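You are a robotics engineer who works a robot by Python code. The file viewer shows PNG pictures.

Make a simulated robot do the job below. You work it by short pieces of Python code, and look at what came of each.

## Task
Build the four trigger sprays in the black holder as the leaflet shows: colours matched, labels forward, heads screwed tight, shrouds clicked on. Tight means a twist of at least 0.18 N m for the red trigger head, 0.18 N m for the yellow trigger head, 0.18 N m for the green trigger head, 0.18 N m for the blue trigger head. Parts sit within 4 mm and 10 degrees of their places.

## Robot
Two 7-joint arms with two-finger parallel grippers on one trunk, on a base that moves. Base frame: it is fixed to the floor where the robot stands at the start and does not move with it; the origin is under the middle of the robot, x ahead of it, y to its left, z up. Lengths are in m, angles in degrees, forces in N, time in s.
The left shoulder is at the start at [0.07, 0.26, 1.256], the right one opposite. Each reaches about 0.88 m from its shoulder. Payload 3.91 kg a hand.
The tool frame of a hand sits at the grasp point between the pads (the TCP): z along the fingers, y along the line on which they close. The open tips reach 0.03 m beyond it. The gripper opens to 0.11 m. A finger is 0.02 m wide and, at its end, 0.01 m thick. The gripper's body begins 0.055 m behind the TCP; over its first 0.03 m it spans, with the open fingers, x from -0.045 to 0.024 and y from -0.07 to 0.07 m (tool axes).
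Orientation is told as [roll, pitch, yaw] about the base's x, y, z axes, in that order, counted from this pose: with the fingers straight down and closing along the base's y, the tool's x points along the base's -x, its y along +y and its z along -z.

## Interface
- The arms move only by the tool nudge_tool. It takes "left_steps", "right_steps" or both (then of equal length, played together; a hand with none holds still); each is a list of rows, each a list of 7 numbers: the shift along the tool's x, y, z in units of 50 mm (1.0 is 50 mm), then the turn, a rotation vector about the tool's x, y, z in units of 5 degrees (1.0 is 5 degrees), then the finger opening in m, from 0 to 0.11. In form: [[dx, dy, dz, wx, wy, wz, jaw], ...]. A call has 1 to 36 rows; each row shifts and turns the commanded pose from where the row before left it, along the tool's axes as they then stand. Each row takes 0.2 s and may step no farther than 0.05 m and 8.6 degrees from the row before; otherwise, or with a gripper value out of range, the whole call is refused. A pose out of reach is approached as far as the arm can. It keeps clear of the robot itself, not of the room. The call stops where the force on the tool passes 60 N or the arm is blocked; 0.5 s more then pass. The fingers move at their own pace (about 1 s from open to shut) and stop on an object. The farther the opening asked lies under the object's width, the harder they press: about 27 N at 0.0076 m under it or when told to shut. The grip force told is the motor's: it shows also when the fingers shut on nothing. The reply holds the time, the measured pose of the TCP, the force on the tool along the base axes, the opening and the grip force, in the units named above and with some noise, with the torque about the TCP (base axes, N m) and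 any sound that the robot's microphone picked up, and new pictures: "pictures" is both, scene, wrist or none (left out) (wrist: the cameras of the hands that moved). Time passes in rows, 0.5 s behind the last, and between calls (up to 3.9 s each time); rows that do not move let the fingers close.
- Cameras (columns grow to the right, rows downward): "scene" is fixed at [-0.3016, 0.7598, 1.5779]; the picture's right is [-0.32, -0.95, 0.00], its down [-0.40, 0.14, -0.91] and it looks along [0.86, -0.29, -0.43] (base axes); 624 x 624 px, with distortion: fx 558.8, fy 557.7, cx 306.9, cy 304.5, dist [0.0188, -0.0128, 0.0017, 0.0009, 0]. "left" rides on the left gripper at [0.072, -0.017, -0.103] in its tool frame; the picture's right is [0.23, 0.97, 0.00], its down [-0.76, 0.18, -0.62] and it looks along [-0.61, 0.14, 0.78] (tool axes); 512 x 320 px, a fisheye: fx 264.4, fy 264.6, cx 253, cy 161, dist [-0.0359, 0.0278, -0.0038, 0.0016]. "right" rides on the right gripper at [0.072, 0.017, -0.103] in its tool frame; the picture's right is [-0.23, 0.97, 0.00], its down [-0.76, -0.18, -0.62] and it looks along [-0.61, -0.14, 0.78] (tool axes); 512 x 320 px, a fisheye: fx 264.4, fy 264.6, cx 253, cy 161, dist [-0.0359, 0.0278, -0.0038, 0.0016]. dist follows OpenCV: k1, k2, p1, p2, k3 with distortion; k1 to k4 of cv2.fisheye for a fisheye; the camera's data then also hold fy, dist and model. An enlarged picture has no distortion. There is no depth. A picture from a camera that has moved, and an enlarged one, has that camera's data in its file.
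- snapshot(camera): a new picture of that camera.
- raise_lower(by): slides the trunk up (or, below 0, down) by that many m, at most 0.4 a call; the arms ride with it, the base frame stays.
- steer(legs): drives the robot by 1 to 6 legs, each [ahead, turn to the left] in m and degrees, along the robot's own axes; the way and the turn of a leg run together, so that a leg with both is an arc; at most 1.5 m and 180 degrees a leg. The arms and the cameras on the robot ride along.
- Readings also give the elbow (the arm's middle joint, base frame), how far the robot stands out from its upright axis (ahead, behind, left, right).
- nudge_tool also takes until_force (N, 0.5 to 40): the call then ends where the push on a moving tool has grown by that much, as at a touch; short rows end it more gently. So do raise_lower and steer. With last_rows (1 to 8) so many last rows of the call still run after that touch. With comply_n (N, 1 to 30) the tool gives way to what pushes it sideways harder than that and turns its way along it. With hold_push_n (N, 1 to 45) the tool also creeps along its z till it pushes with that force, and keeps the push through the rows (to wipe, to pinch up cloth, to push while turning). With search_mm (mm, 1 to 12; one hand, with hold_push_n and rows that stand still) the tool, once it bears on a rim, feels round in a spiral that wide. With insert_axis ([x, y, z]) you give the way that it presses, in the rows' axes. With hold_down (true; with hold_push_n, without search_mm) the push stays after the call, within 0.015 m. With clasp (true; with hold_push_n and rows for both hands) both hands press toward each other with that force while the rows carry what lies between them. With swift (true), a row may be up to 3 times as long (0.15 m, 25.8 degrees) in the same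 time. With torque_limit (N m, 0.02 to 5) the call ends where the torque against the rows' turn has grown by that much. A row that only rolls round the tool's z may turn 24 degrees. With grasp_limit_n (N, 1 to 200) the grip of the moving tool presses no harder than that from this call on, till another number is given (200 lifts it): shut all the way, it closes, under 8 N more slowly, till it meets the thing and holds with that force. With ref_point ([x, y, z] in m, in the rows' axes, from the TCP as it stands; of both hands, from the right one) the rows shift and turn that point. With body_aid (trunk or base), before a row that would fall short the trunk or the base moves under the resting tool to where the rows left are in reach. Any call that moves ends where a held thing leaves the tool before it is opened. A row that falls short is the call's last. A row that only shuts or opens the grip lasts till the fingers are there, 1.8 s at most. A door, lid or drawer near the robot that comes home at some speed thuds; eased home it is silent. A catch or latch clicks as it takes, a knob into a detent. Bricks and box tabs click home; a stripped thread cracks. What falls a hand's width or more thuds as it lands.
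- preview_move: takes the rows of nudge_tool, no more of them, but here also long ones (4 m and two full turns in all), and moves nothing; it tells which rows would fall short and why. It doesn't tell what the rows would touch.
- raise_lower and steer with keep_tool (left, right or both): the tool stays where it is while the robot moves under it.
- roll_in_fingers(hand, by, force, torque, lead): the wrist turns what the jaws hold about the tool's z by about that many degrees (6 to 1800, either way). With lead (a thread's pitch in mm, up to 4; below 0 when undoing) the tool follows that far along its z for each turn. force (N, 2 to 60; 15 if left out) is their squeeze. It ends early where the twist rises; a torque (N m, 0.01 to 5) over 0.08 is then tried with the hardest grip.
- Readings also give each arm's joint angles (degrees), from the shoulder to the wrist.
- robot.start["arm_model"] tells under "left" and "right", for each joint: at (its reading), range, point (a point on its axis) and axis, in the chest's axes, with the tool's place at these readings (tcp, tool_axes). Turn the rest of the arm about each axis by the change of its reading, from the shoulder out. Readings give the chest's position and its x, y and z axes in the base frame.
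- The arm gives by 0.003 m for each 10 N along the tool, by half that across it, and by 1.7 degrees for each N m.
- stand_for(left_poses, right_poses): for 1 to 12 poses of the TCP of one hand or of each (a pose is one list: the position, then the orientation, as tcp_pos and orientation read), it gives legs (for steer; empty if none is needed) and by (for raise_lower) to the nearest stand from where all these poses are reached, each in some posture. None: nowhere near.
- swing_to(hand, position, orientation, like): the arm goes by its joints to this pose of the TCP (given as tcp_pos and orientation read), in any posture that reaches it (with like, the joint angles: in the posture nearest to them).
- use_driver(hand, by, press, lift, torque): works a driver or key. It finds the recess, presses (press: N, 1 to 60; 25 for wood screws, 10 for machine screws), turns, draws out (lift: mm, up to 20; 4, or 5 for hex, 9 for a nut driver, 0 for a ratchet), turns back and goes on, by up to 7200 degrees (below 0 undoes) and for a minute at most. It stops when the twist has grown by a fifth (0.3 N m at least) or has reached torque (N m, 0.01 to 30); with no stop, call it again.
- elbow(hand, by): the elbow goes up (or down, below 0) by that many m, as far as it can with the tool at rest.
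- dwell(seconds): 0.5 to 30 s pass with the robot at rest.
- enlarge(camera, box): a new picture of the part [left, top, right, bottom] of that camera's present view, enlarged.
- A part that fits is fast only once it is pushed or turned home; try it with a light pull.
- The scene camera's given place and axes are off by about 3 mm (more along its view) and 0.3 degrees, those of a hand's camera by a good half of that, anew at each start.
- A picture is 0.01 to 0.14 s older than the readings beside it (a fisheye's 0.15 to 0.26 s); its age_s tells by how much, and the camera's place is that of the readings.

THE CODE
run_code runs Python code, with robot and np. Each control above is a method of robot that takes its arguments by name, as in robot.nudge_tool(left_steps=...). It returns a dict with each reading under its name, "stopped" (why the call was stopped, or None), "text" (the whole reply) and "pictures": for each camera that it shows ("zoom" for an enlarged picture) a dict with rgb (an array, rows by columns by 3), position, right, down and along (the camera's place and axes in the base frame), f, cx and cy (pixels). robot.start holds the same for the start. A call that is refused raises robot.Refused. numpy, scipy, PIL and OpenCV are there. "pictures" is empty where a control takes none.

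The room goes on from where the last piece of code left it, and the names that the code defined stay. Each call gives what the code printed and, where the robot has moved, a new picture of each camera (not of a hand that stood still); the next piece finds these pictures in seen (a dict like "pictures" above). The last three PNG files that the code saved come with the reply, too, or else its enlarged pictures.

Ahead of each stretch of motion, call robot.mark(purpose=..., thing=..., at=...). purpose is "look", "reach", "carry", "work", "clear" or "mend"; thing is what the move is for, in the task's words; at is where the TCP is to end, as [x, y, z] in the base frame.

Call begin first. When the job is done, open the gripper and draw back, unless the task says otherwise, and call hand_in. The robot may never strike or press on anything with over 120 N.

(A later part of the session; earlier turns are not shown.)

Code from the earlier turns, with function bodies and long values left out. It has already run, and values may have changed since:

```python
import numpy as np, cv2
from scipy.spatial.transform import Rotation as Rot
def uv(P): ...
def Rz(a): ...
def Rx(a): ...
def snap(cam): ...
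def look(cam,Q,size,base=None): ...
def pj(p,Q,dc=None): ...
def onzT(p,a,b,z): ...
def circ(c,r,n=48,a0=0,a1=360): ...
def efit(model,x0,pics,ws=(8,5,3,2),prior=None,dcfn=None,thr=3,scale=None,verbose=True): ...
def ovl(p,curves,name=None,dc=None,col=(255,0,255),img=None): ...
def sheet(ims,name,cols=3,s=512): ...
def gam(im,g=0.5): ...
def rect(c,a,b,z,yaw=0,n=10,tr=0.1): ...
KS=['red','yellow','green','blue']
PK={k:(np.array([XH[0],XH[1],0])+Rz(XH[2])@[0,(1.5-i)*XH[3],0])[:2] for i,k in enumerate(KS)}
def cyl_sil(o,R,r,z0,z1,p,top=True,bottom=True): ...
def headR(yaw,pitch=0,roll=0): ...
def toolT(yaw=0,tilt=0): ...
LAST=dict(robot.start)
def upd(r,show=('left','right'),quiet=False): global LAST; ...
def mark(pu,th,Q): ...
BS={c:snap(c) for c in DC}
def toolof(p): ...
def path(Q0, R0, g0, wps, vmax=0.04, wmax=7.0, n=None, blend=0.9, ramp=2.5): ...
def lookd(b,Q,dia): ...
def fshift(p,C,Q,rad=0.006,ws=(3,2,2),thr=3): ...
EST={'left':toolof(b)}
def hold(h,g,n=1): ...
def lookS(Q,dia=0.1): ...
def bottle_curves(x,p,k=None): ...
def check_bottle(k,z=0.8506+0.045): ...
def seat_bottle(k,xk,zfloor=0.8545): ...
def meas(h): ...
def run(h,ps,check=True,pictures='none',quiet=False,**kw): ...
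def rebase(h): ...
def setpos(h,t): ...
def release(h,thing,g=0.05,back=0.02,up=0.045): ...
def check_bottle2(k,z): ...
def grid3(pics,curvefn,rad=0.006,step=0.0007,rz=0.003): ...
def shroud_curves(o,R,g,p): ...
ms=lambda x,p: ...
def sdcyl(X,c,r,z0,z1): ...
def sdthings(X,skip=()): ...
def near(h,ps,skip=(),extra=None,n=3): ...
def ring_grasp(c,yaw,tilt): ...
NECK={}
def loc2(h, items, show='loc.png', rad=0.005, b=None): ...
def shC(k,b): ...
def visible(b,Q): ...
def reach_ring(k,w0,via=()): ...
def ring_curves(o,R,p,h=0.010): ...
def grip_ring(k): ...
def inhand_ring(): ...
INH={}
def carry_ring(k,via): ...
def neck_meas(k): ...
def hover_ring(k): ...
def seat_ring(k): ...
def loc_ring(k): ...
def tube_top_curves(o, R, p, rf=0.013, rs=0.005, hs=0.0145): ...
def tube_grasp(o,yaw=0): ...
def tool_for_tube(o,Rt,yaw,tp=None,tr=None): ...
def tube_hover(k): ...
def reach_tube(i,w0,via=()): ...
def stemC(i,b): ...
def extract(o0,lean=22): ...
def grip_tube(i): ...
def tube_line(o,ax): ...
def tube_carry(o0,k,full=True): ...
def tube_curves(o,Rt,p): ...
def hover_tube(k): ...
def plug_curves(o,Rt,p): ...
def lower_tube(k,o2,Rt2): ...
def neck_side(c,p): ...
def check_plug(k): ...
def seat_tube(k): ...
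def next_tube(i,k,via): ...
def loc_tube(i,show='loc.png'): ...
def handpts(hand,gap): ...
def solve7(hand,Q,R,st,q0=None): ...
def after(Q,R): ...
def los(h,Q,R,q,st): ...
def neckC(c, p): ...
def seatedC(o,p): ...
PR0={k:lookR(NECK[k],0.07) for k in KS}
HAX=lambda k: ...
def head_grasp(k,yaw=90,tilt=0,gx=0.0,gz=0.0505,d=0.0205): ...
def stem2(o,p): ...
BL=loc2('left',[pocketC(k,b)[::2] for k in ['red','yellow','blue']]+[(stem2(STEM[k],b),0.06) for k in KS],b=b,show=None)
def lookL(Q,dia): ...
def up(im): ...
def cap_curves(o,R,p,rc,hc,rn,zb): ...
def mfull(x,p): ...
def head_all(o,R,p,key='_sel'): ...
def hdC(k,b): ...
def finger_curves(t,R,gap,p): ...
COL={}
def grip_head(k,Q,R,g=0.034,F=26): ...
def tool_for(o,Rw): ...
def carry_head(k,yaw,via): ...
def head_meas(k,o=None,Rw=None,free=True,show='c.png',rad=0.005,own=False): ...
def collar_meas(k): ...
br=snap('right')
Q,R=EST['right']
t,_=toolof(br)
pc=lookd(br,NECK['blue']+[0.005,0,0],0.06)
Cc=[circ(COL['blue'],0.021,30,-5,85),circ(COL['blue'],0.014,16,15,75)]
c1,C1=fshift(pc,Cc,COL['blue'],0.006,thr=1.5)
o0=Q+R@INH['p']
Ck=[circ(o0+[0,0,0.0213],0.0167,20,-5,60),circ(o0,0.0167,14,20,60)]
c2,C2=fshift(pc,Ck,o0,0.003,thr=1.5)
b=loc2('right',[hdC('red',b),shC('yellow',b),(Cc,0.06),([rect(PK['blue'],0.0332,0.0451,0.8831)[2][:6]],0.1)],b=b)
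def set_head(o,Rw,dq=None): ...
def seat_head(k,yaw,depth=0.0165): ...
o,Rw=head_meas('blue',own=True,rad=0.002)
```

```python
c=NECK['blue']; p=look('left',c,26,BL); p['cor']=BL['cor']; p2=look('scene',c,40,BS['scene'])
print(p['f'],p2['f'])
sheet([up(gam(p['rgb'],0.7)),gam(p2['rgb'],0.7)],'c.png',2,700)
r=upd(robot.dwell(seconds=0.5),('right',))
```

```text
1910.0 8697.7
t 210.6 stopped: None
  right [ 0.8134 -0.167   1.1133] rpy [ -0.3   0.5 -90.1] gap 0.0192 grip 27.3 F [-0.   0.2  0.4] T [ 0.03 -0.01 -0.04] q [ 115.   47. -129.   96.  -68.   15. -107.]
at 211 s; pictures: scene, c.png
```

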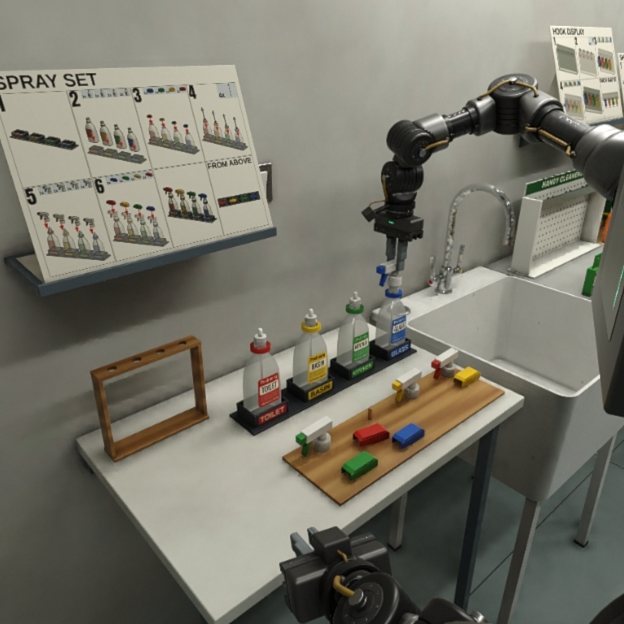

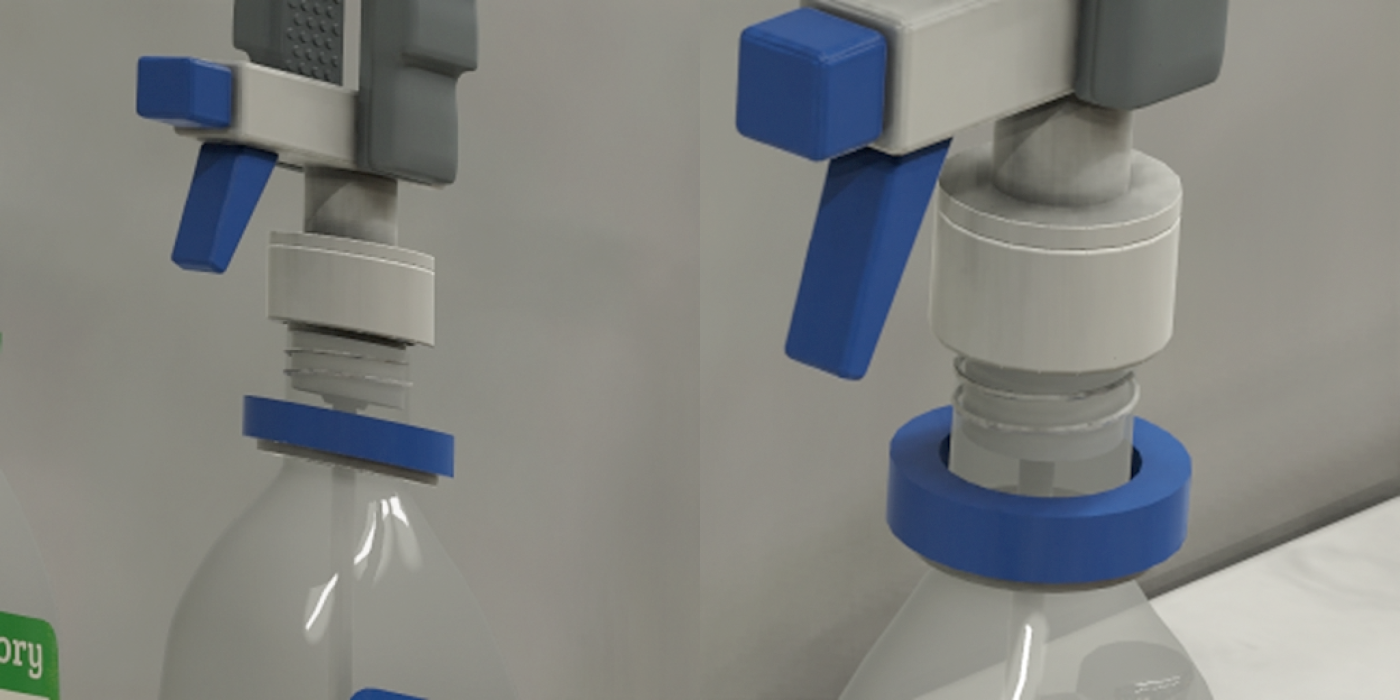

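```python
set_head(o,Rx(-0.2)@headR(0))
Q,R=EST['right']; mark('work','blue trigger head',Q-[0,0,0.012])
r=run('right',hold('right',0.0,6),hold_push_n=7)
o,Rw=head_meas('blue',rad=0.002)
```

```text
err mm [ 2.6 -3.1 -0.7]
  in hand [-1.0745 -0.2    69.4973]
t 211.9 stopped: None
  right [ 0.8119 -0.1664  1.1141] rpy [  0.    0.3 -90.2] gap 0.0192 grip 27.4 F [ 0.  -1.   5.9] T [-0.1  -0.11 -0.01] q [ 115.   47. -129.   96.  -68.   15. -107.]
  > right joints allow a turn about the tool's z of: [280.0, -70.0]
  est [ 0.8144 -0.1706  1.1135] meas [ 0.8144 -0.1706  1.1135]
n [150, 165] rms 0.79
  cap-neck mm [ 1.8 -1.   1.6] axis lean deg [-0.8   0.32] yaw 0.5
at 212 s; pictures: scene, c.png
```

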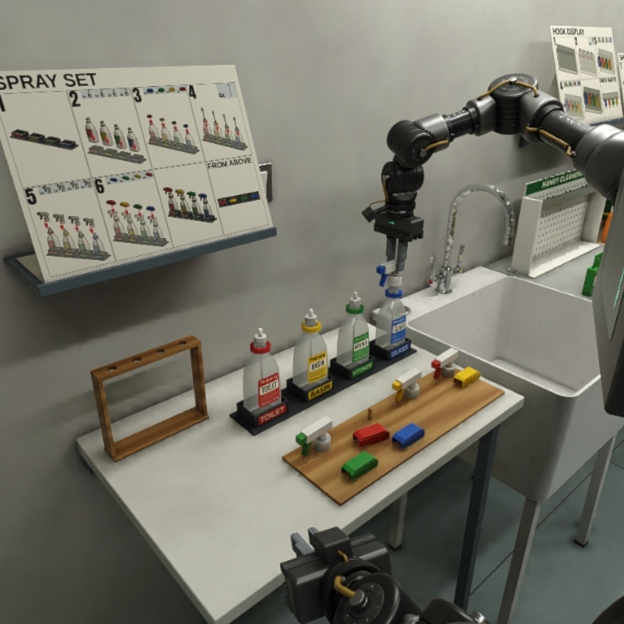

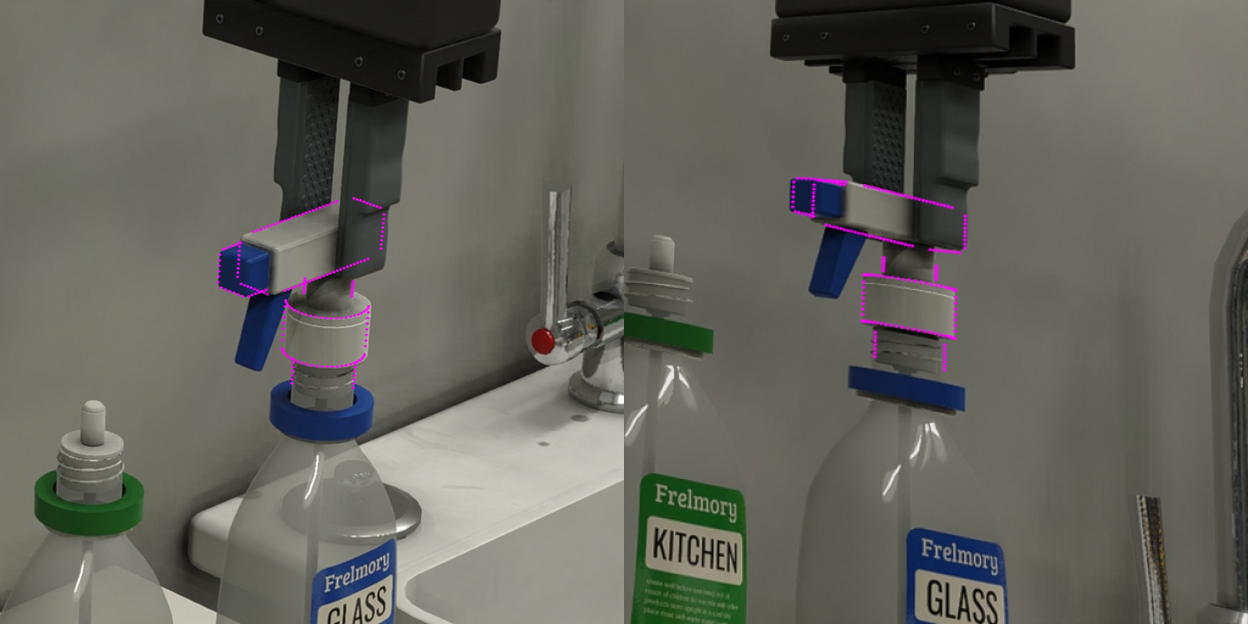

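```python
r=upd(robot.dwell(seconds=1.0),('right',))
def own_cap(k,a0=-5):
    br=snap('right'); Q,R=EST['right']; t,_=toolof(br); br['cor']=np.r_[Q-t,0,0,0]
    pc=lookd(br,NECK[k]+[0.005,0,0],0.06); pc['cor']=br['cor']
    Cc=[circ(COL[k],0.021,30,-5,85),circ(COL[k]-[0,0,0.01],0.021,20,25,85)]
    c1,C1=fshift(pc,Cc,COL[k],0.005,thr=1.5)
    o0=Q+R@INH['p']; Ck=[circ(o0+[0,0,0.0213],0.0167,20,-5,60),circ(o0,0.0167,14,20,60)]
    c2,C2=fshift(pc,Ck,o0,0.003,thr=1.5); ovl(pc,C1+C2,'c.png')
    dz=0.0016
    # both on their known heights
    oc=onzT(pc,*pj(pc,c2)[0],o0[2]); cc=onzT(pc,*pj(pc,c1)[0],COL[k][2]+o0[2]-(NECK[k][2]+dz))
    print('cap-neck by own camera',((oc-cc+COL[k]-NECK[k])*1000).round(1))
own_cap('blue')
collar_meas('blue')
```

```text
t 212.9 stopped: None
  right [ 0.812  -0.1663  1.1141] rpy [  0.    0.3 -90.2] gap 0.0192 grip 26.8 F [ 0.5 -0.9  6.8] T [-0.12 -0.07 -0.01] q [ 115.   47. -129.   96.  -68.   15. -107.]
cap-neck by own camera [-0.3  0.5  1.6]
collar blue [  0.6  -0.1 -18.6]
at 213 s; pictures: scene, c.png
```

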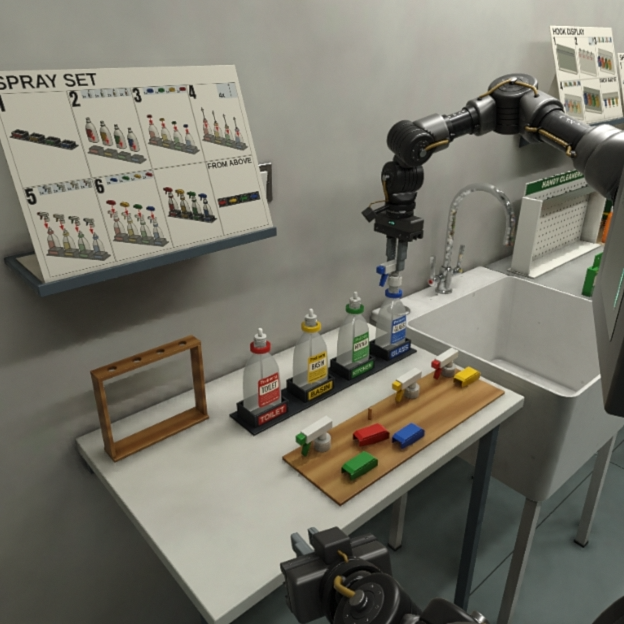

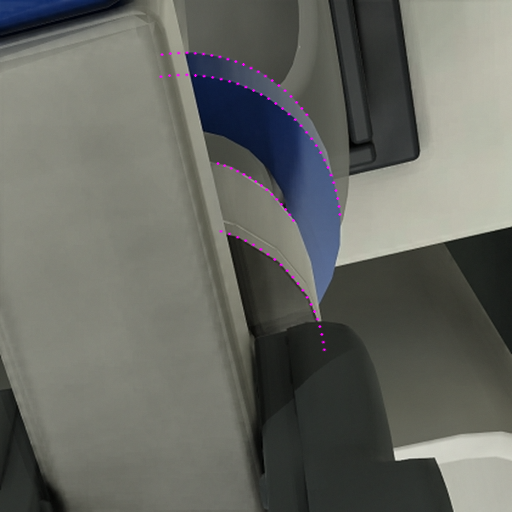

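```python
Q,R=EST['right']; setpos('right',NECK['blue']+np.array([-0.3,0.5,1.6-2.0])/1000-R@INH['p']); Q,R=EST['right']
mark('mend','blue trigger head',Q+[0.001,-0.001,-0.008])
r=run('right',[(Q+[0,0,0.0022],R,0.0),(Q+[0.0009,-0.0008,0.003],R,0.0)])
def own_cap(k,dz):
    br=snap('right'); Q,R=EST['right']; t,_=toolof(br); br['cor']=np.r_[Q-t,0,0,0]
    pc=lookd(br,NECK[k]+[0.005,0,0],0.06); pc['cor']=br['cor']
    Cc=[circ(COL[k],0.021,30,-5,85),circ(COL[k]-[0,0,0.01],0.021,20,25,85)]
    c1,C1=fshift(pc,Cc,COL[k],0.005,thr=1.5)
    o0=Q+R@INH['p']; Ck=[circ(o0+[0,0,0.0213],0.0167,20,-5,60),circ(o0,0.0167,14,20,60)]
    c2,C2=fshift(pc,Ck,o0,0.003,thr=1.5); ovl(pc,C1+C2,'own.png')
    oc=onzT(pc,*pj(pc,c2)[0],o0[2]); cc=onzT(pc,*pj(pc,c1)[0],COL[k][2]+o0[2]-(NECK[k][2]+dz))
    d=oc-cc+COL[k]-NECK[k]; print('cap-neck by own camera',(d*1000).round(1)); return d
o,Rw=head_meas('blue',rad=0.002,show=None)
d=own_cap('blue',o[2]-NECK['blue'][2])
```

```text
err mm [ 2.8 -1.  -4.1]
t 213.5 stopped: None
  right [ 0.8124 -0.1667  1.1134] rpy [ -0.3   0.5 -90.1] gap 0.0192 grip 26.6 F [-0.1 -0.3  0.2] T [-0.01 -0.02 -0.03] q [ 115.   47. -129.   96.  -68.   15. -107.]
  > right joints allow a turn about the tool's z of: [280.0, -70.0]
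n [159, 167] rms 0.79
  cap-neck mm [ 1.1 -0.8  2.1] axis lean deg [-0.15  0.35] yaw -0.3
cap-neck by own camera [0.2 0.6 2.1]
at 214 s; pictures: scene, own.png
```

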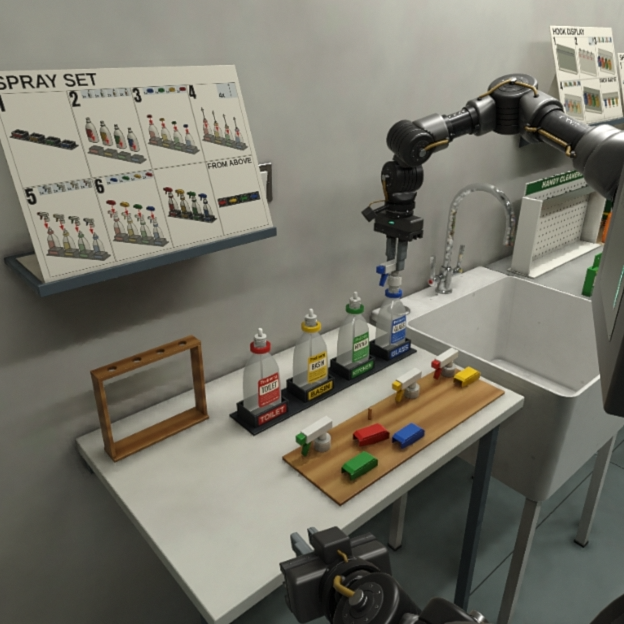

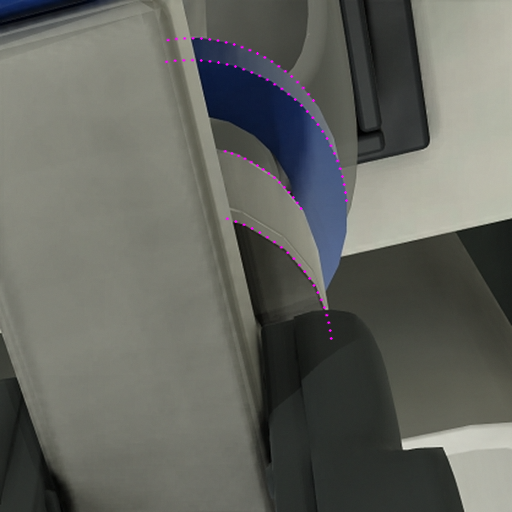

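```python
Q,R=EST['right']; setpos('right',NECK['blue']+np.array([0.2,0.3,2.1])/1000-R@INH['p']); Q,R=EST['right']
Q1=Q+[0.0005,-0.0007,0]
mark('carry','blue trigger head',Q1+[0,0,-0.008])
ps=[(Q1,R,0.0)]+path(Q1,R,0.0,[(Q1+[0,0,-0.018],R,0.0,0.06)],ramp=1.5)
r=run('right',ps,until_force=4)
o,Rw=head_meas('blue',rad=0.002)
```

```text
err mm [ 2.4 -0.4 -4.6]
t 216.2 stopped: stopped in row 10 (right hand): the force on the tool changed by as much as was asked; the commanded pose now lies on the row's line, as far along as the tool got
  right [ 0.8149 -0.1688  1.1013] rpy [ -0.3   0.5 -90.1] gap 0.0192 grip 27.1 F [0.3 1.2 0.1] T [-0.05  0.01  0.  ] q [ 114.   47. -129.   95.  -67.   14. -108.]
  > right joints allow a turn about the tool's z of: [280.0, -70.0]
  > stopped in row 10 (right hand): the force on the tool changed by as much as was asked; the commanded pose now lies on the row's line, as far along as the tool got
  est [ 0.8156 -0.1693  1.0969] meas [ 0.8171 -0.1695  1.0969]
n [156, 171] rms 0.78
  cap-neck mm [ 1.8 -1.  -9.9] axis lean deg [-0.45  0.31] yaw -0.9
at 216 s; pictures: scene, right, c.png
```

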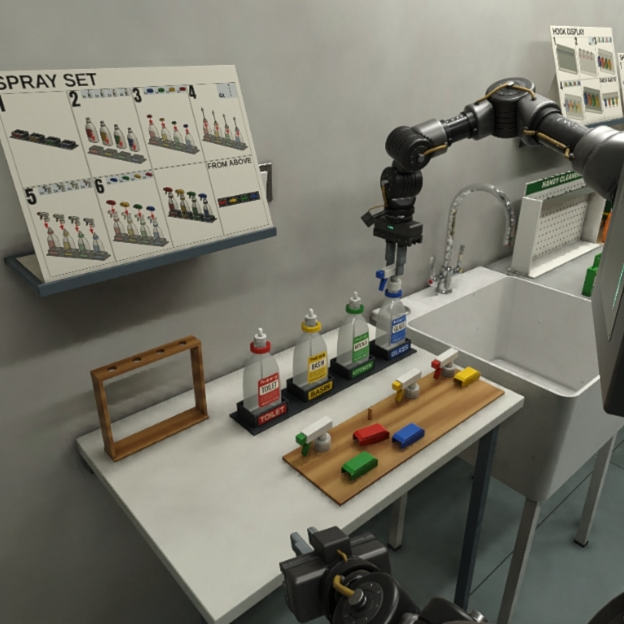

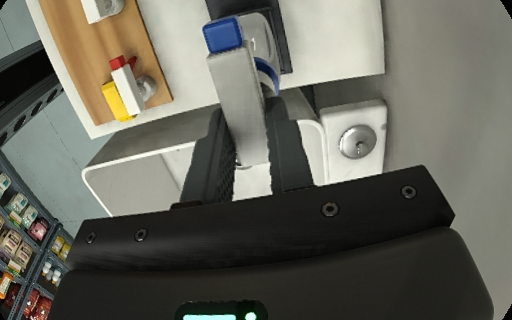

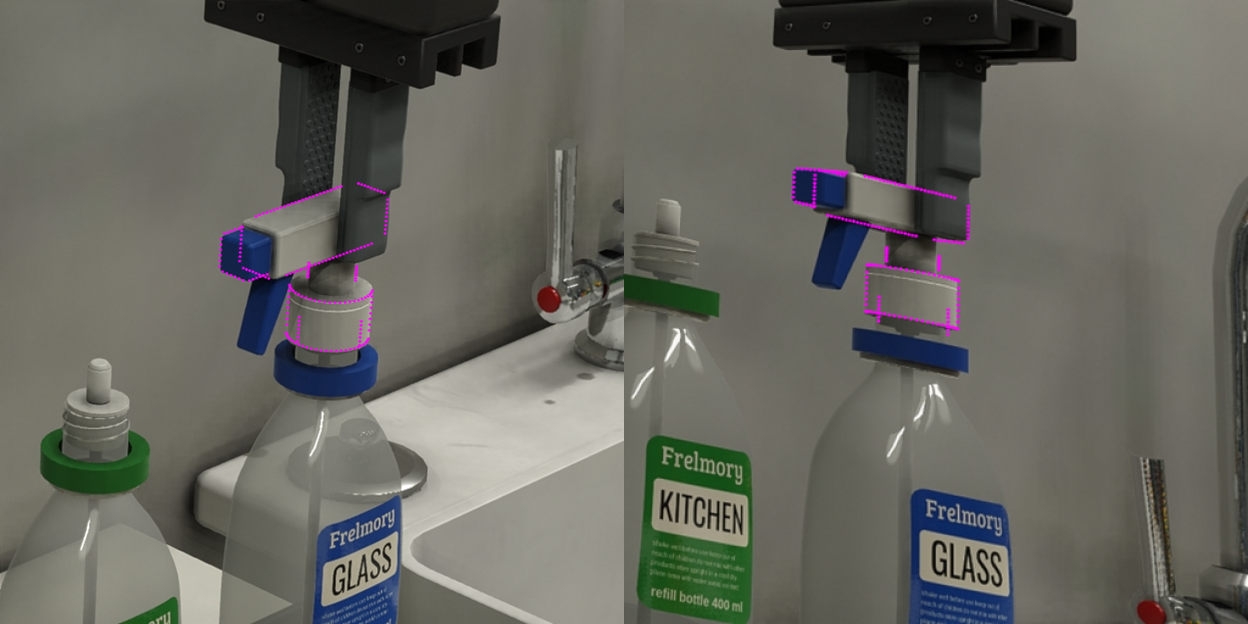

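```python
HY={}
def hyaw():
    Rw=EST['right'][1]@INH['R']; return np.degrees(np.arctan2(-Rw[0,0],Rw[1,0]))
def turn_ps(ang,step=8.4,lead=0.0,ease=True):
    Q,R=EST['right']; o=Q+R@INH['p']; n=int(np.ceil(abs(ang)/step)); w=np.ones(n)
    if ease and n>3: n+=1; w=np.r_[0.5,np.ones(n-2),0.5]
    a=np.cumsum(w)/w.sum()*ang
    return [(o+Rz(t)@(Q-o)+[0,0,lead*t/360],Rz(t)@R,0.0) for t in a]
def screw(k,ang,step=8.4,push=4,tl=0.15,lead=0.0,ease=True):
    ps=turn_ps(ang,step,lead,ease); mark('work',k+' trigger head',ps[-1][0]); y0=hyaw()
    kw=dict(torque_limit=tl) if tl else {}
    if push: kw['hold_push_n']=push
    r=run('right',ps,**kw); print('  head yaw by hand',round(y0,1),'->',round(hyaw(),1)); return r
setpos('right',NECK['blue']+np.array([0.7,-0.3,-10.0])/1000-EST['right'][1]@INH['p'])
r=screw('blue',-180)
o,Rw=head_meas('blue',NECK['blue']+[0,0,-0.012],headR(hyaw()),rad=0.003)
```

```text
err mm [ 2.4 -0.3 -1. ]
t 221.3 stopped: None
  right [ 0.8144 -0.1689  1.1   ] rpy [ 0.3  0.7 89.8] gap 0.0192 grip 27.2 F [0.2 0.2 2.7] T [ 0.17 -0.02  0.02] q [ 100.   50. -105.   92.  -84.    6.   68.]
  > right joints allow a turn about the tool's z of: [100.0, -250.0]
  est [ 0.8163 -0.1692  1.0984] meas [ 0.8163 -0.1692  1.0984]
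  head yaw by hand -0.0 -> -180.0
n [164, 176] rms 0.69
  cap-neck mm [  2.3  -1.6 -12.4] axis lean deg [ 0.11 -0.1 ] yaw 179.9
at 221 s; pictures: scene, right, c.png
```

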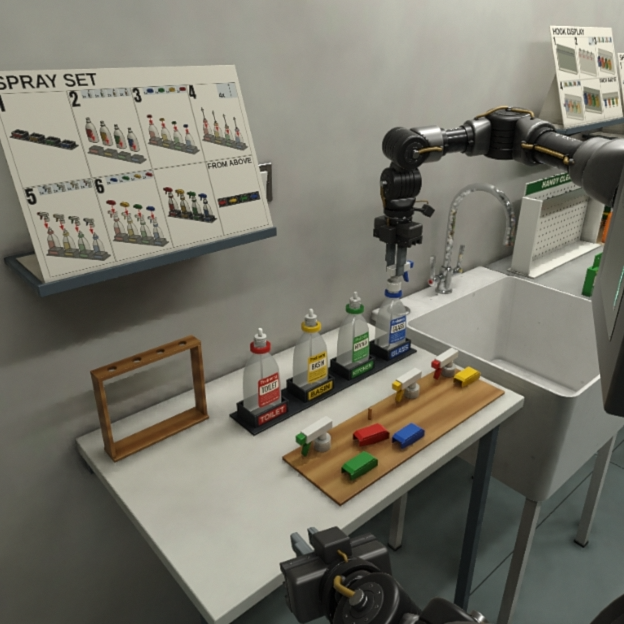

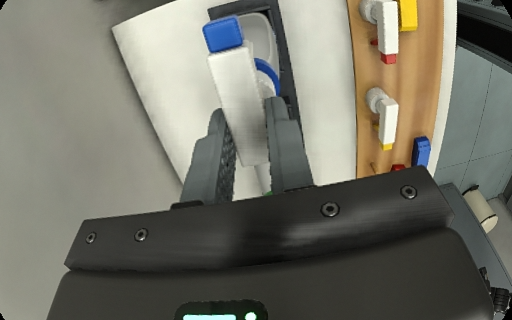

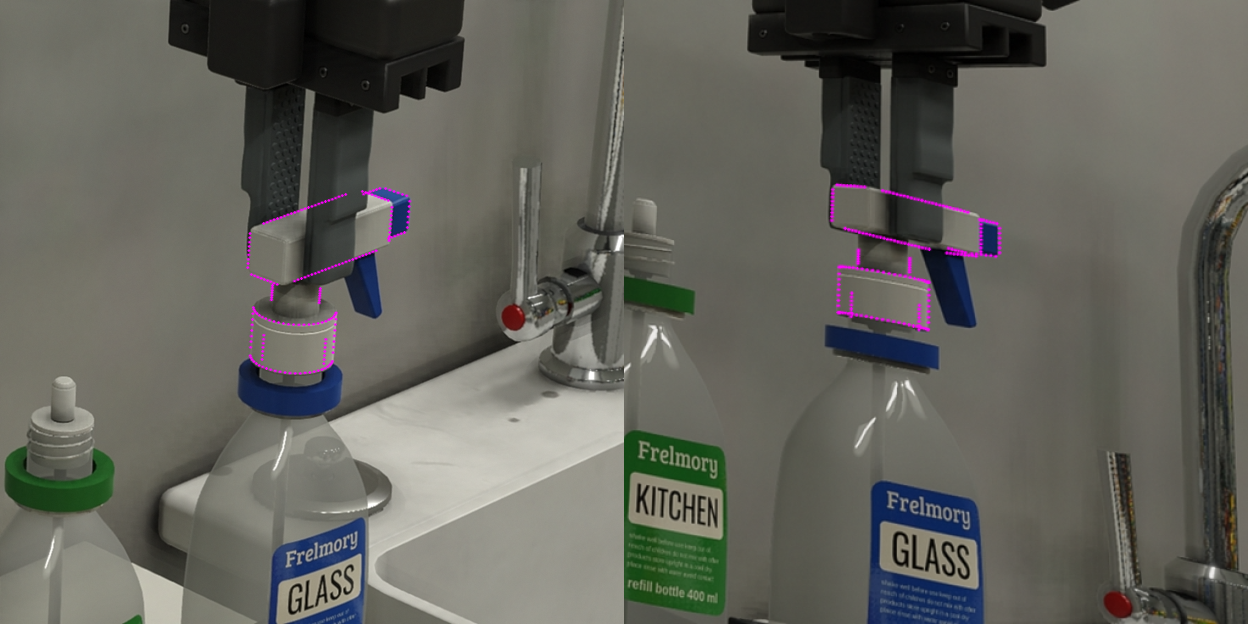

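```python
def regrip(k,back=180,lift=0.024,F=26):
    Q,R=EST['right']; o=Q+R@INH['p']; Rw=R@INH['R']; yh=hyaw()
    G=o+Rw[:,2]*0.0495; ty=np.degrees(np.arctan2(-R[1,0],-R[0,0]))
    Rv=toolT(ty,0); Q1=G+[0,0,0.0205+0.0006]
    mark('work',k+' trigger head',Q1)
    ps=[(Q,R,0.034),(Q1+[0,0,lift*0.5],Rv,0.034),(Q1+[0,0,lift],Rv,0.034),(Q1+[0,0,lift],Rv,0.034)]
    w=np.r_[0.5,np.ones(int(np.ceil(back/23.5))-1),0.5]
    for a in np.cumsum(w)/w.sum()*back: ps.append((Q1+[0,0,lift],Rz(a)@Rv,0.034))
    R2=Rz(back)@Rv
    ps+=[(Q1+[0,0,lift*0.8],R2,0.034),(Q1+[0,0,lift*0.3],R2,0.034),(Q1,R2,0.034),(Q1,R2,0.0)]
    del ps[3]
    r=run('right',ps,grasp_limit_n=F)
    INH['p']=np.array([0,0,0.070]); INH['R']=R2.T@headR(yh); return r
r=regrip('blue')
o,Rw=head_meas('blue',NECK['blue']+[0,0,-0.012],headR(hyaw()),rad=0.003,own=True)
```

```text
t 225.9 stopped: None
  right [ 0.815  -0.1691  1.0979] rpy [ -0.3   0.2 -90. ] gap 0.0192 grip 27.2 F [ 0.6 -0.7  0.4] T [ 0.01 -0.02  0.  ] q [ 112.   47. -127.   95.  -69.   13. -108.]
  > right joints allow a turn about the tool's z of: [280.0, -70.0]
n [162, 172] rms 0.74
  cap-neck mm [  1.8  -0.7 -11.7] axis lean deg [ 0.25 -0.17] yaw 179.6
at 226 s; pictures: scene, right, c.png
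```

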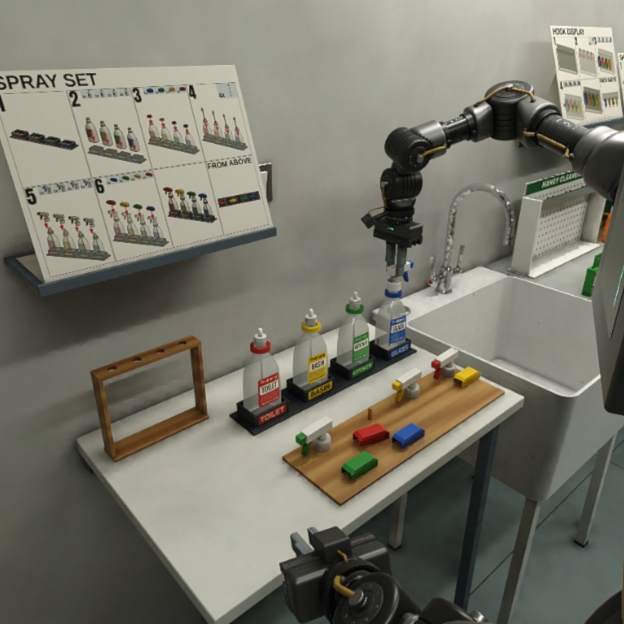

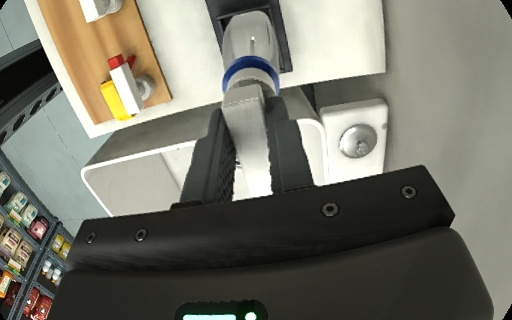

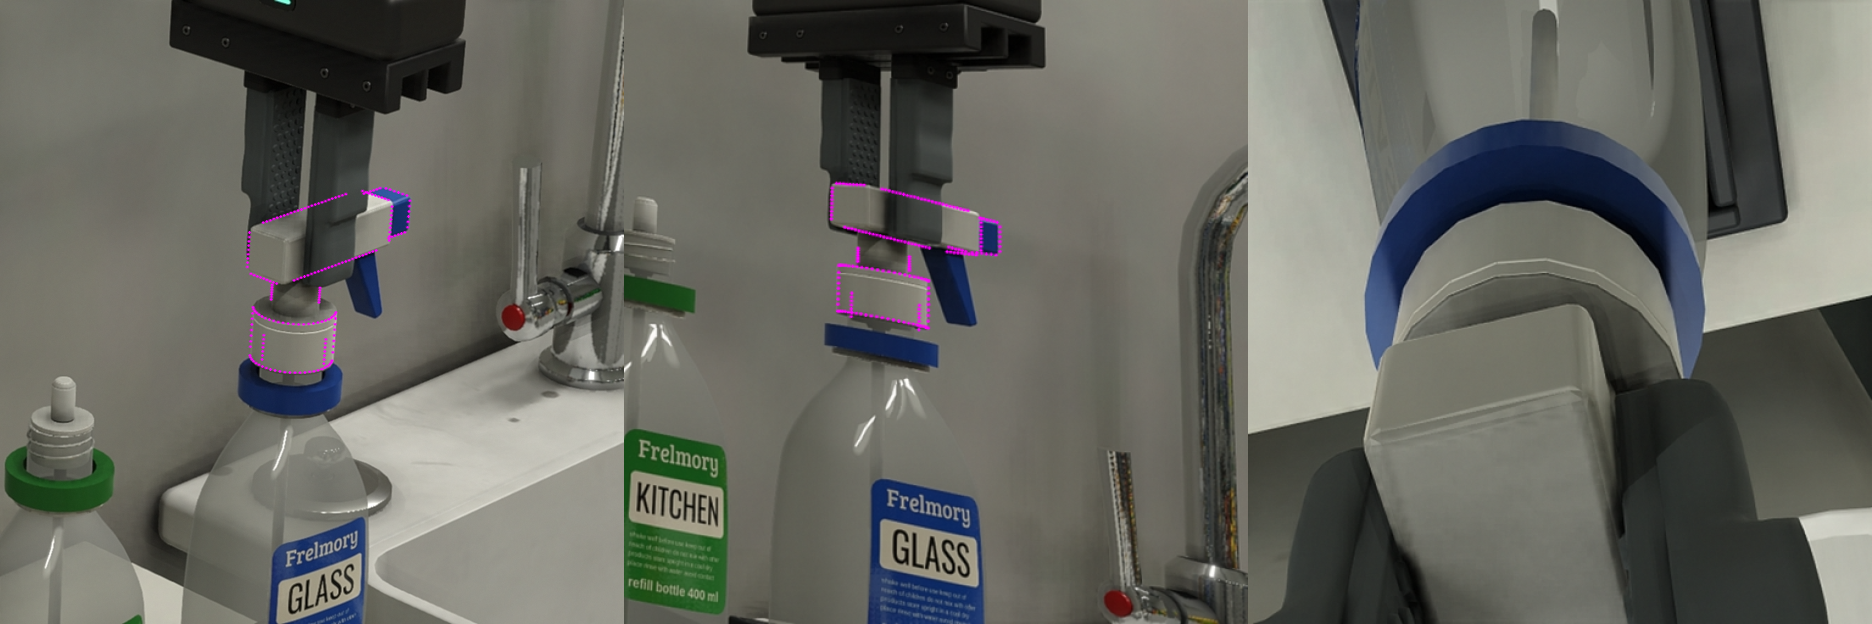

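```python
def screw_prof(k,steps,push=4,tl=0.15):
    Q,R=EST['right']; o=Q+R@INH['p']; ps=[(o+Rz(-t)@(Q-o),Rz(-t)@R,0.0) for t in np.cumsum(steps)]
    mark('work',k+' trigger head',ps[-1][0]); y0=hyaw(); kw=dict(torque_limit=tl) if tl else {}
    if push: kw['hold_push_n']=push
    r=run('right',ps,**kw); print('  head yaw by hand',round(y0,1),'->',round(hyaw(),1)); return r
r=screw_prof('blue',[4]+[8.4]*17+[6,5,4,4,4,4,3,3])
o,Rw=head_meas('blue',NECK['blue']+[0,0,-0.014],headR(hyaw()),rad=0.003)
```

```text
t 231.6 stopped: None
  right [ 0.8142 -0.1681  1.0956] rpy [ 0.2  0.1 90.1] gap 0.0192 grip 27.0 F [0.3 0.2 3.1] T [ 0.13 -0.11  0.03] q [  98.   51. -102.   92.  -84.    5.   67.]
  > right joints allow a turn about the tool's z of: [100.0, -250.0]
  est [ 0.8154 -0.1685  1.0954] meas [ 0.8154 -0.1685  1.0954]
  head yaw by hand -180.0 -> 0.2
n [152, 163] rms 0.69
  cap-neck mm [  2.2  -1.9 -13.9] axis lean deg [0.36 0.02] yaw 0.4
at 232 s; pictures: scene, right, c.png
```

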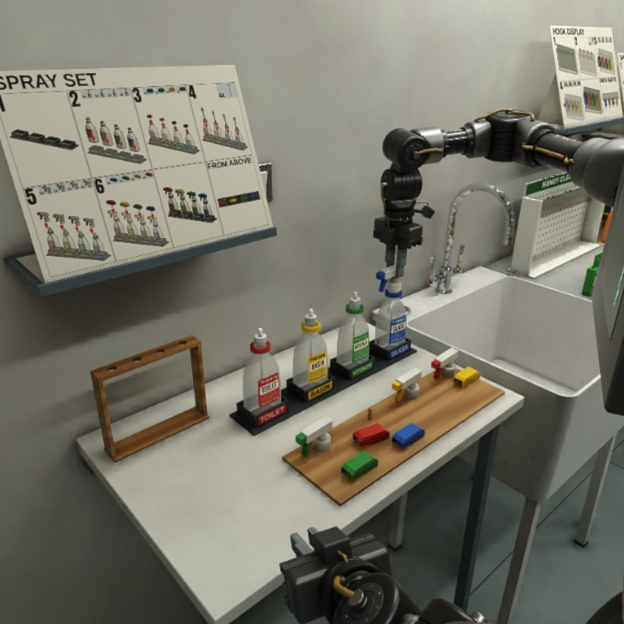

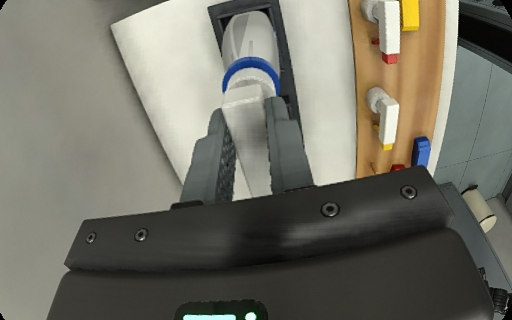

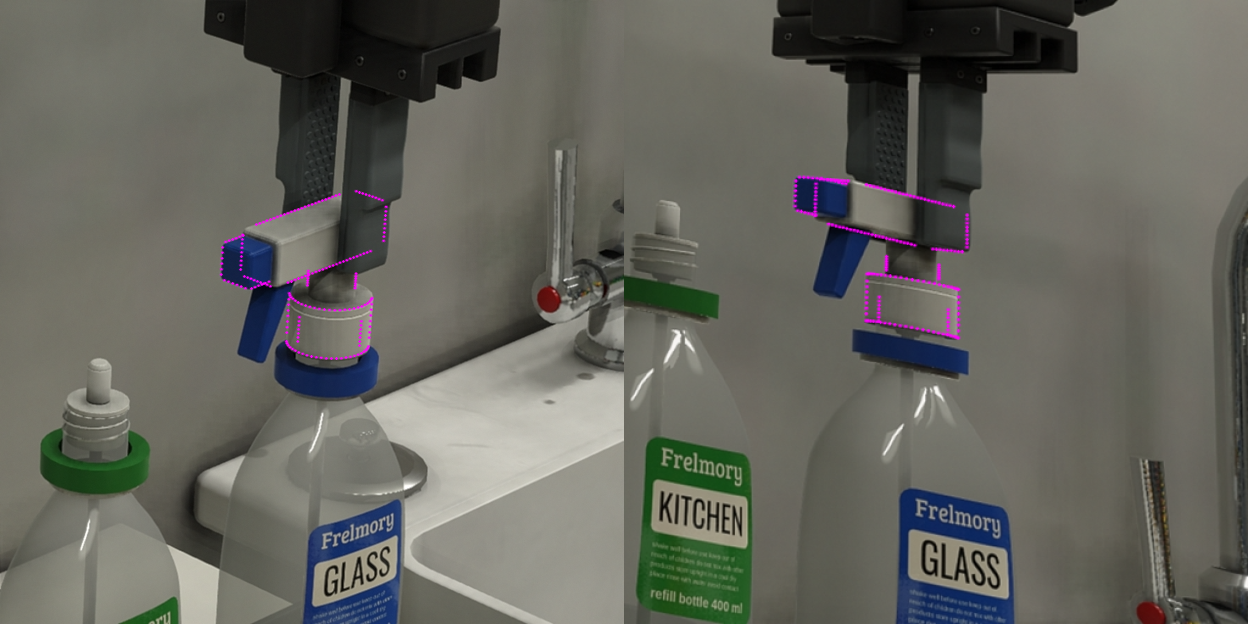

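```python
r=regrip('blue')
r=screw_prof('blue',[4.2]+[8.58]*20+[4.2])
o,Rw=head_meas('blue',NECK['blue']+[0,0,-0.015],headR(hyaw()),rad=0.003)
```

```text
t 235.7 stopped: None
  right [ 0.8138 -0.168   1.0958] rpy [ -0.3  -0.2 -90. ] gap 0.0192 grip 27.4 F [ 0.1 -0.4  0.1] T [ 0.02  0.02 -0.01] q [ 112.   47. -127.   95.  -68.   13. -108.]
  > right joints allow a turn about the tool's z of: [280.0, -70.0]
t 240.8 stopped: None
  right [ 0.8123 -0.1697  1.0947] rpy [-0.2 -0.1 90. ] gap 0.0187 grip 27.3 F [0.8 1.1 1. ] T [ 0.04 -0.11  0.01] q [  98.   51. -103.   93.  -83.    5.   68.]
  > right joints allow a turn about the tool's z of: [100.0, -250.0]
  est [ 0.8147 -0.1691  1.0937] meas [ 0.8147 -0.1691  1.0937]
  head yaw by hand 0.2 -> -179.8
n [164, 171] rms 0.71
  cap-neck mm [  1.2  -0.8 -14.8] axis lean deg [-0.04 -0.13] yaw -180.0
at 241 s; pictures: scene, c.png
```

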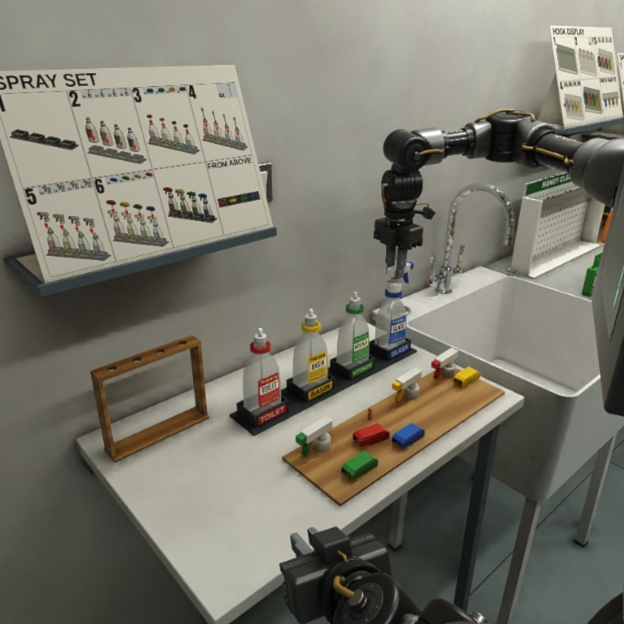

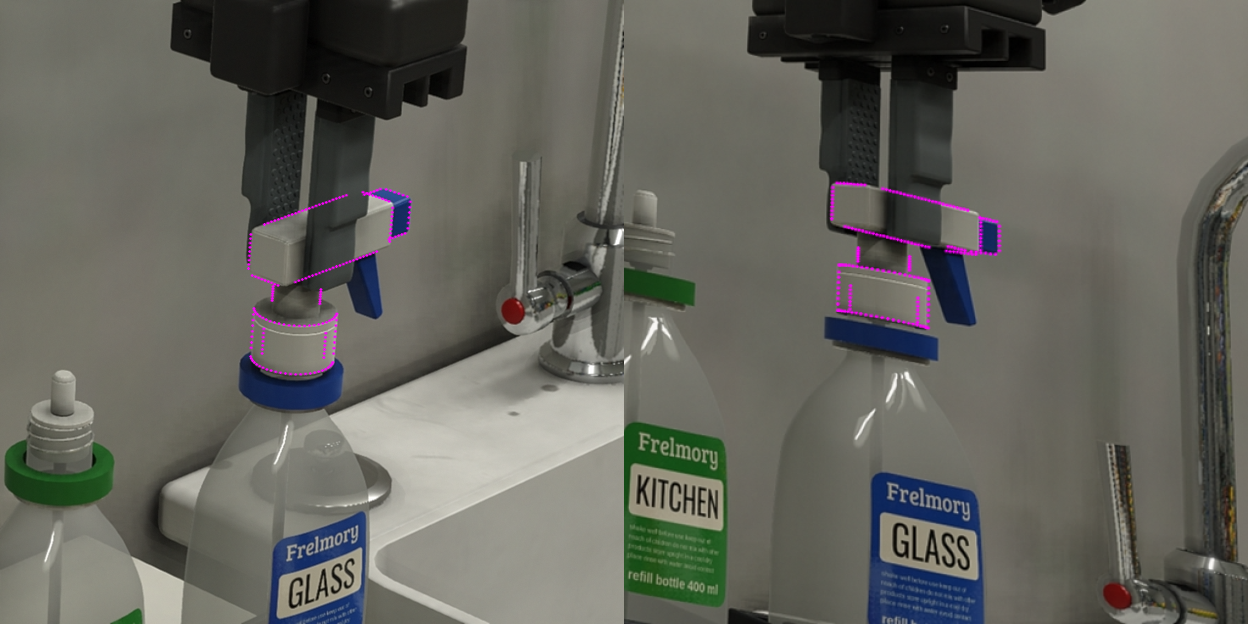

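```python
r=regrip('blue')
r=screw_prof('blue',[4]+[8.4]*15+[6,5]+[3]*15,push=4,tl=0.12)
o,Rw=head_meas('blue',NECK['blue']+[0,0,-0.016],headR(hyaw()),rad=0.003,own=True)
r=upd(robot.dwell(seconds=0.5),('right',))
```

```text
t 244.9 stopped: None
  right [ 0.8134 -0.1699  1.0944] rpy [ -0.1  -0.1 -90. ] gap 0.0187 grip 26.9 F [-0.3  0.6  0.6] T [-0.02  0.02 -0.02] q [ 112.   47. -129.   96.  -67.   13. -108.]
  > right joints allow a turn about the tool's z of: [280.0, -70.0]
t 252.9 stopped: stopped in row 32 (right hand): the torque grew by the amount asked; the commanded pose is now the measured one
  right [ 0.8146 -0.1698  1.0921] rpy [ 0.1 -0.3 91.2] gap 0.0187 grip 27.5 F [0.1 0.2 0.9] T [ 0.01  0.09 -0.03] q [  99.   51. -104.   92.  -83.    5.   66.]
  > right joints allow a turn about the tool's z of: [100.0, -240.0]
  > stopped in row 32 (right hand): the torque grew by the amount asked; the commanded pose is now the measured one
  est [ 0.8166 -0.1694  1.0912] meas [ 0.8166 -0.1694  1.0912]
  head yaw by hand -179.8 -> 1.2
n [147, 155] rms 0.7
  cap-neck mm [  1.7  -2.9 -16.4] axis lean deg [0.53 0.08] yaw 1.3
t 253.4 stopped: None
  right [ 0.8146 -0.1696  1.0921] rpy [ 0.1 -0.3 91.3] gap 0.0187 grip 26.5 F [0.1 0.3 0.4] T [0.04 0.11 0.  ] q [  99.   51. -104.   92.  -83.    5.   66.]
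at 253 s; pictures: scene, c.png
```

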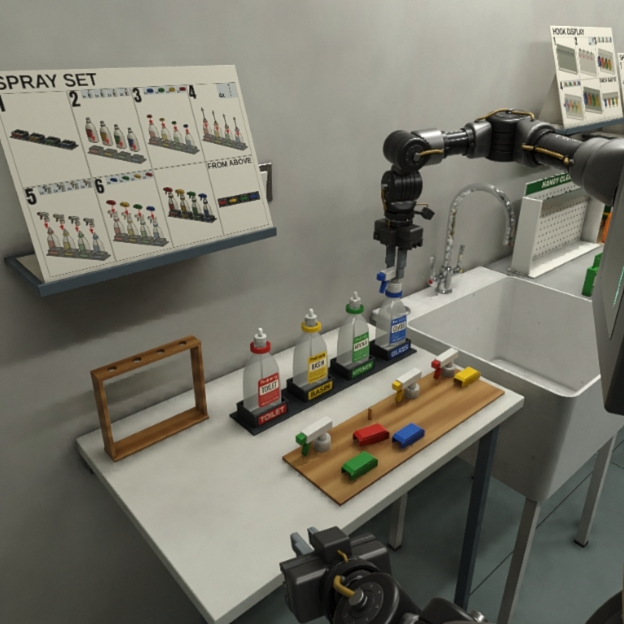

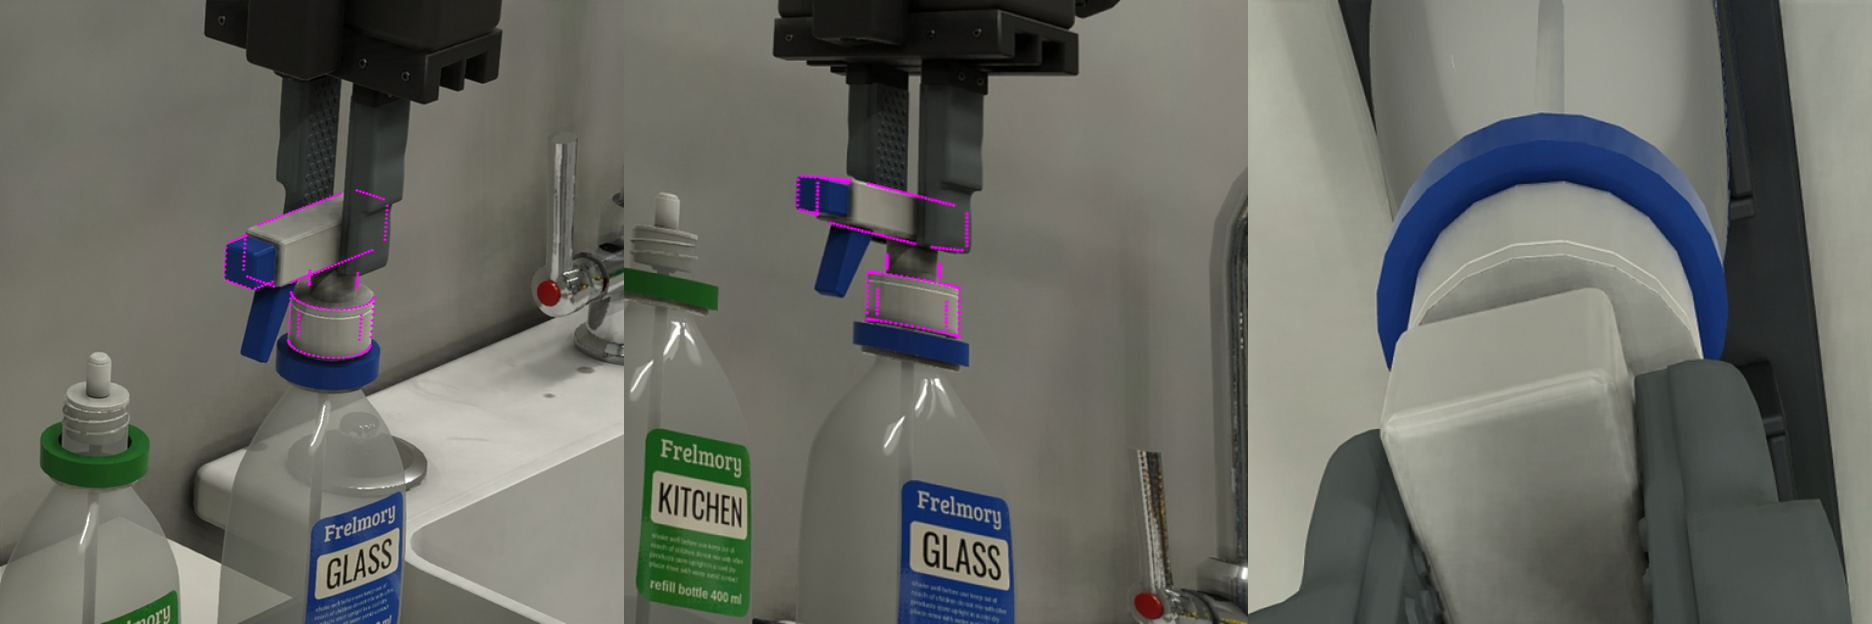

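```python
def torque_now(n=4):
    T_=[uv(LAST['right_torque'])];F_=[uv(LAST['right_contact_force'])]
    for i in range(n-1):
        r=upd(robot.dwell(seconds=0.5),quiet=True); T_.append(uv(r['right_torque'])); F_.append(uv(r['right_mean force']))
    T_=np.mean(T_,0); F_=np.mean(F_[1:],0); Q,R=EST['right']; rr=R@INH['p']
    return (T_-np.cross(rr,F_))[2]
def tighten(k,goal=0.245,first=3.0):
    step=first; tot=0
    while True:
        n=int(np.ceil(step/1.0)); ps=turn_ps(-step,step/n+1e-6,ease=False); mark('work',k+' trigger head',ps[-1][0])
        r=run('right',ps,quiet=True,check=False,torque_limit=0.33); tot+=step
        tq=torque_now(); snd=[l for l in r['text'].split('\n') if 'sound' in l or 'crack' in l or 'click' in l]
        print(f'  turned {tot:.1f}  hand yaw {hyaw():.1f}  twist {tq:.3f}',r['stopped'],snd)
        if tq>=goal-0.015 or r['stopped'] or tot>14: return tq
        step=float(np.clip((goal-tq)/0.06,0.8,3.0))
tq=tighten('blue')
o,Rw=head_meas('blue',NECK['blue']+[0,0,-0.016],headR(hyaw()),rad=0.003)
```

```text
turned 3.0  hand yaw -1.8  twist 0.083 None []
  turned 5.7  hand yaw -4.5  twist 0.105 None []
  turned 8.0  hand yaw -6.8  twist 0.125 None []
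  turned 10.0  hand yaw -8.8  twist 0.152 None []
  turned 11.6  hand yaw -10.3  twist 0.138 None []
  turned 13.4  hand yaw -12.1  twist 0.132 None []
  turned 15.2  hand yaw -14.0  twist 0.180 None []
n [155, 166] rms 0.73
  cap-neck mm [  0.8  -2.  -17. ] axis lean deg [ 1.62 -0.54] yaw -12.6
at 270 s; pictures: scene, right, c.png
```

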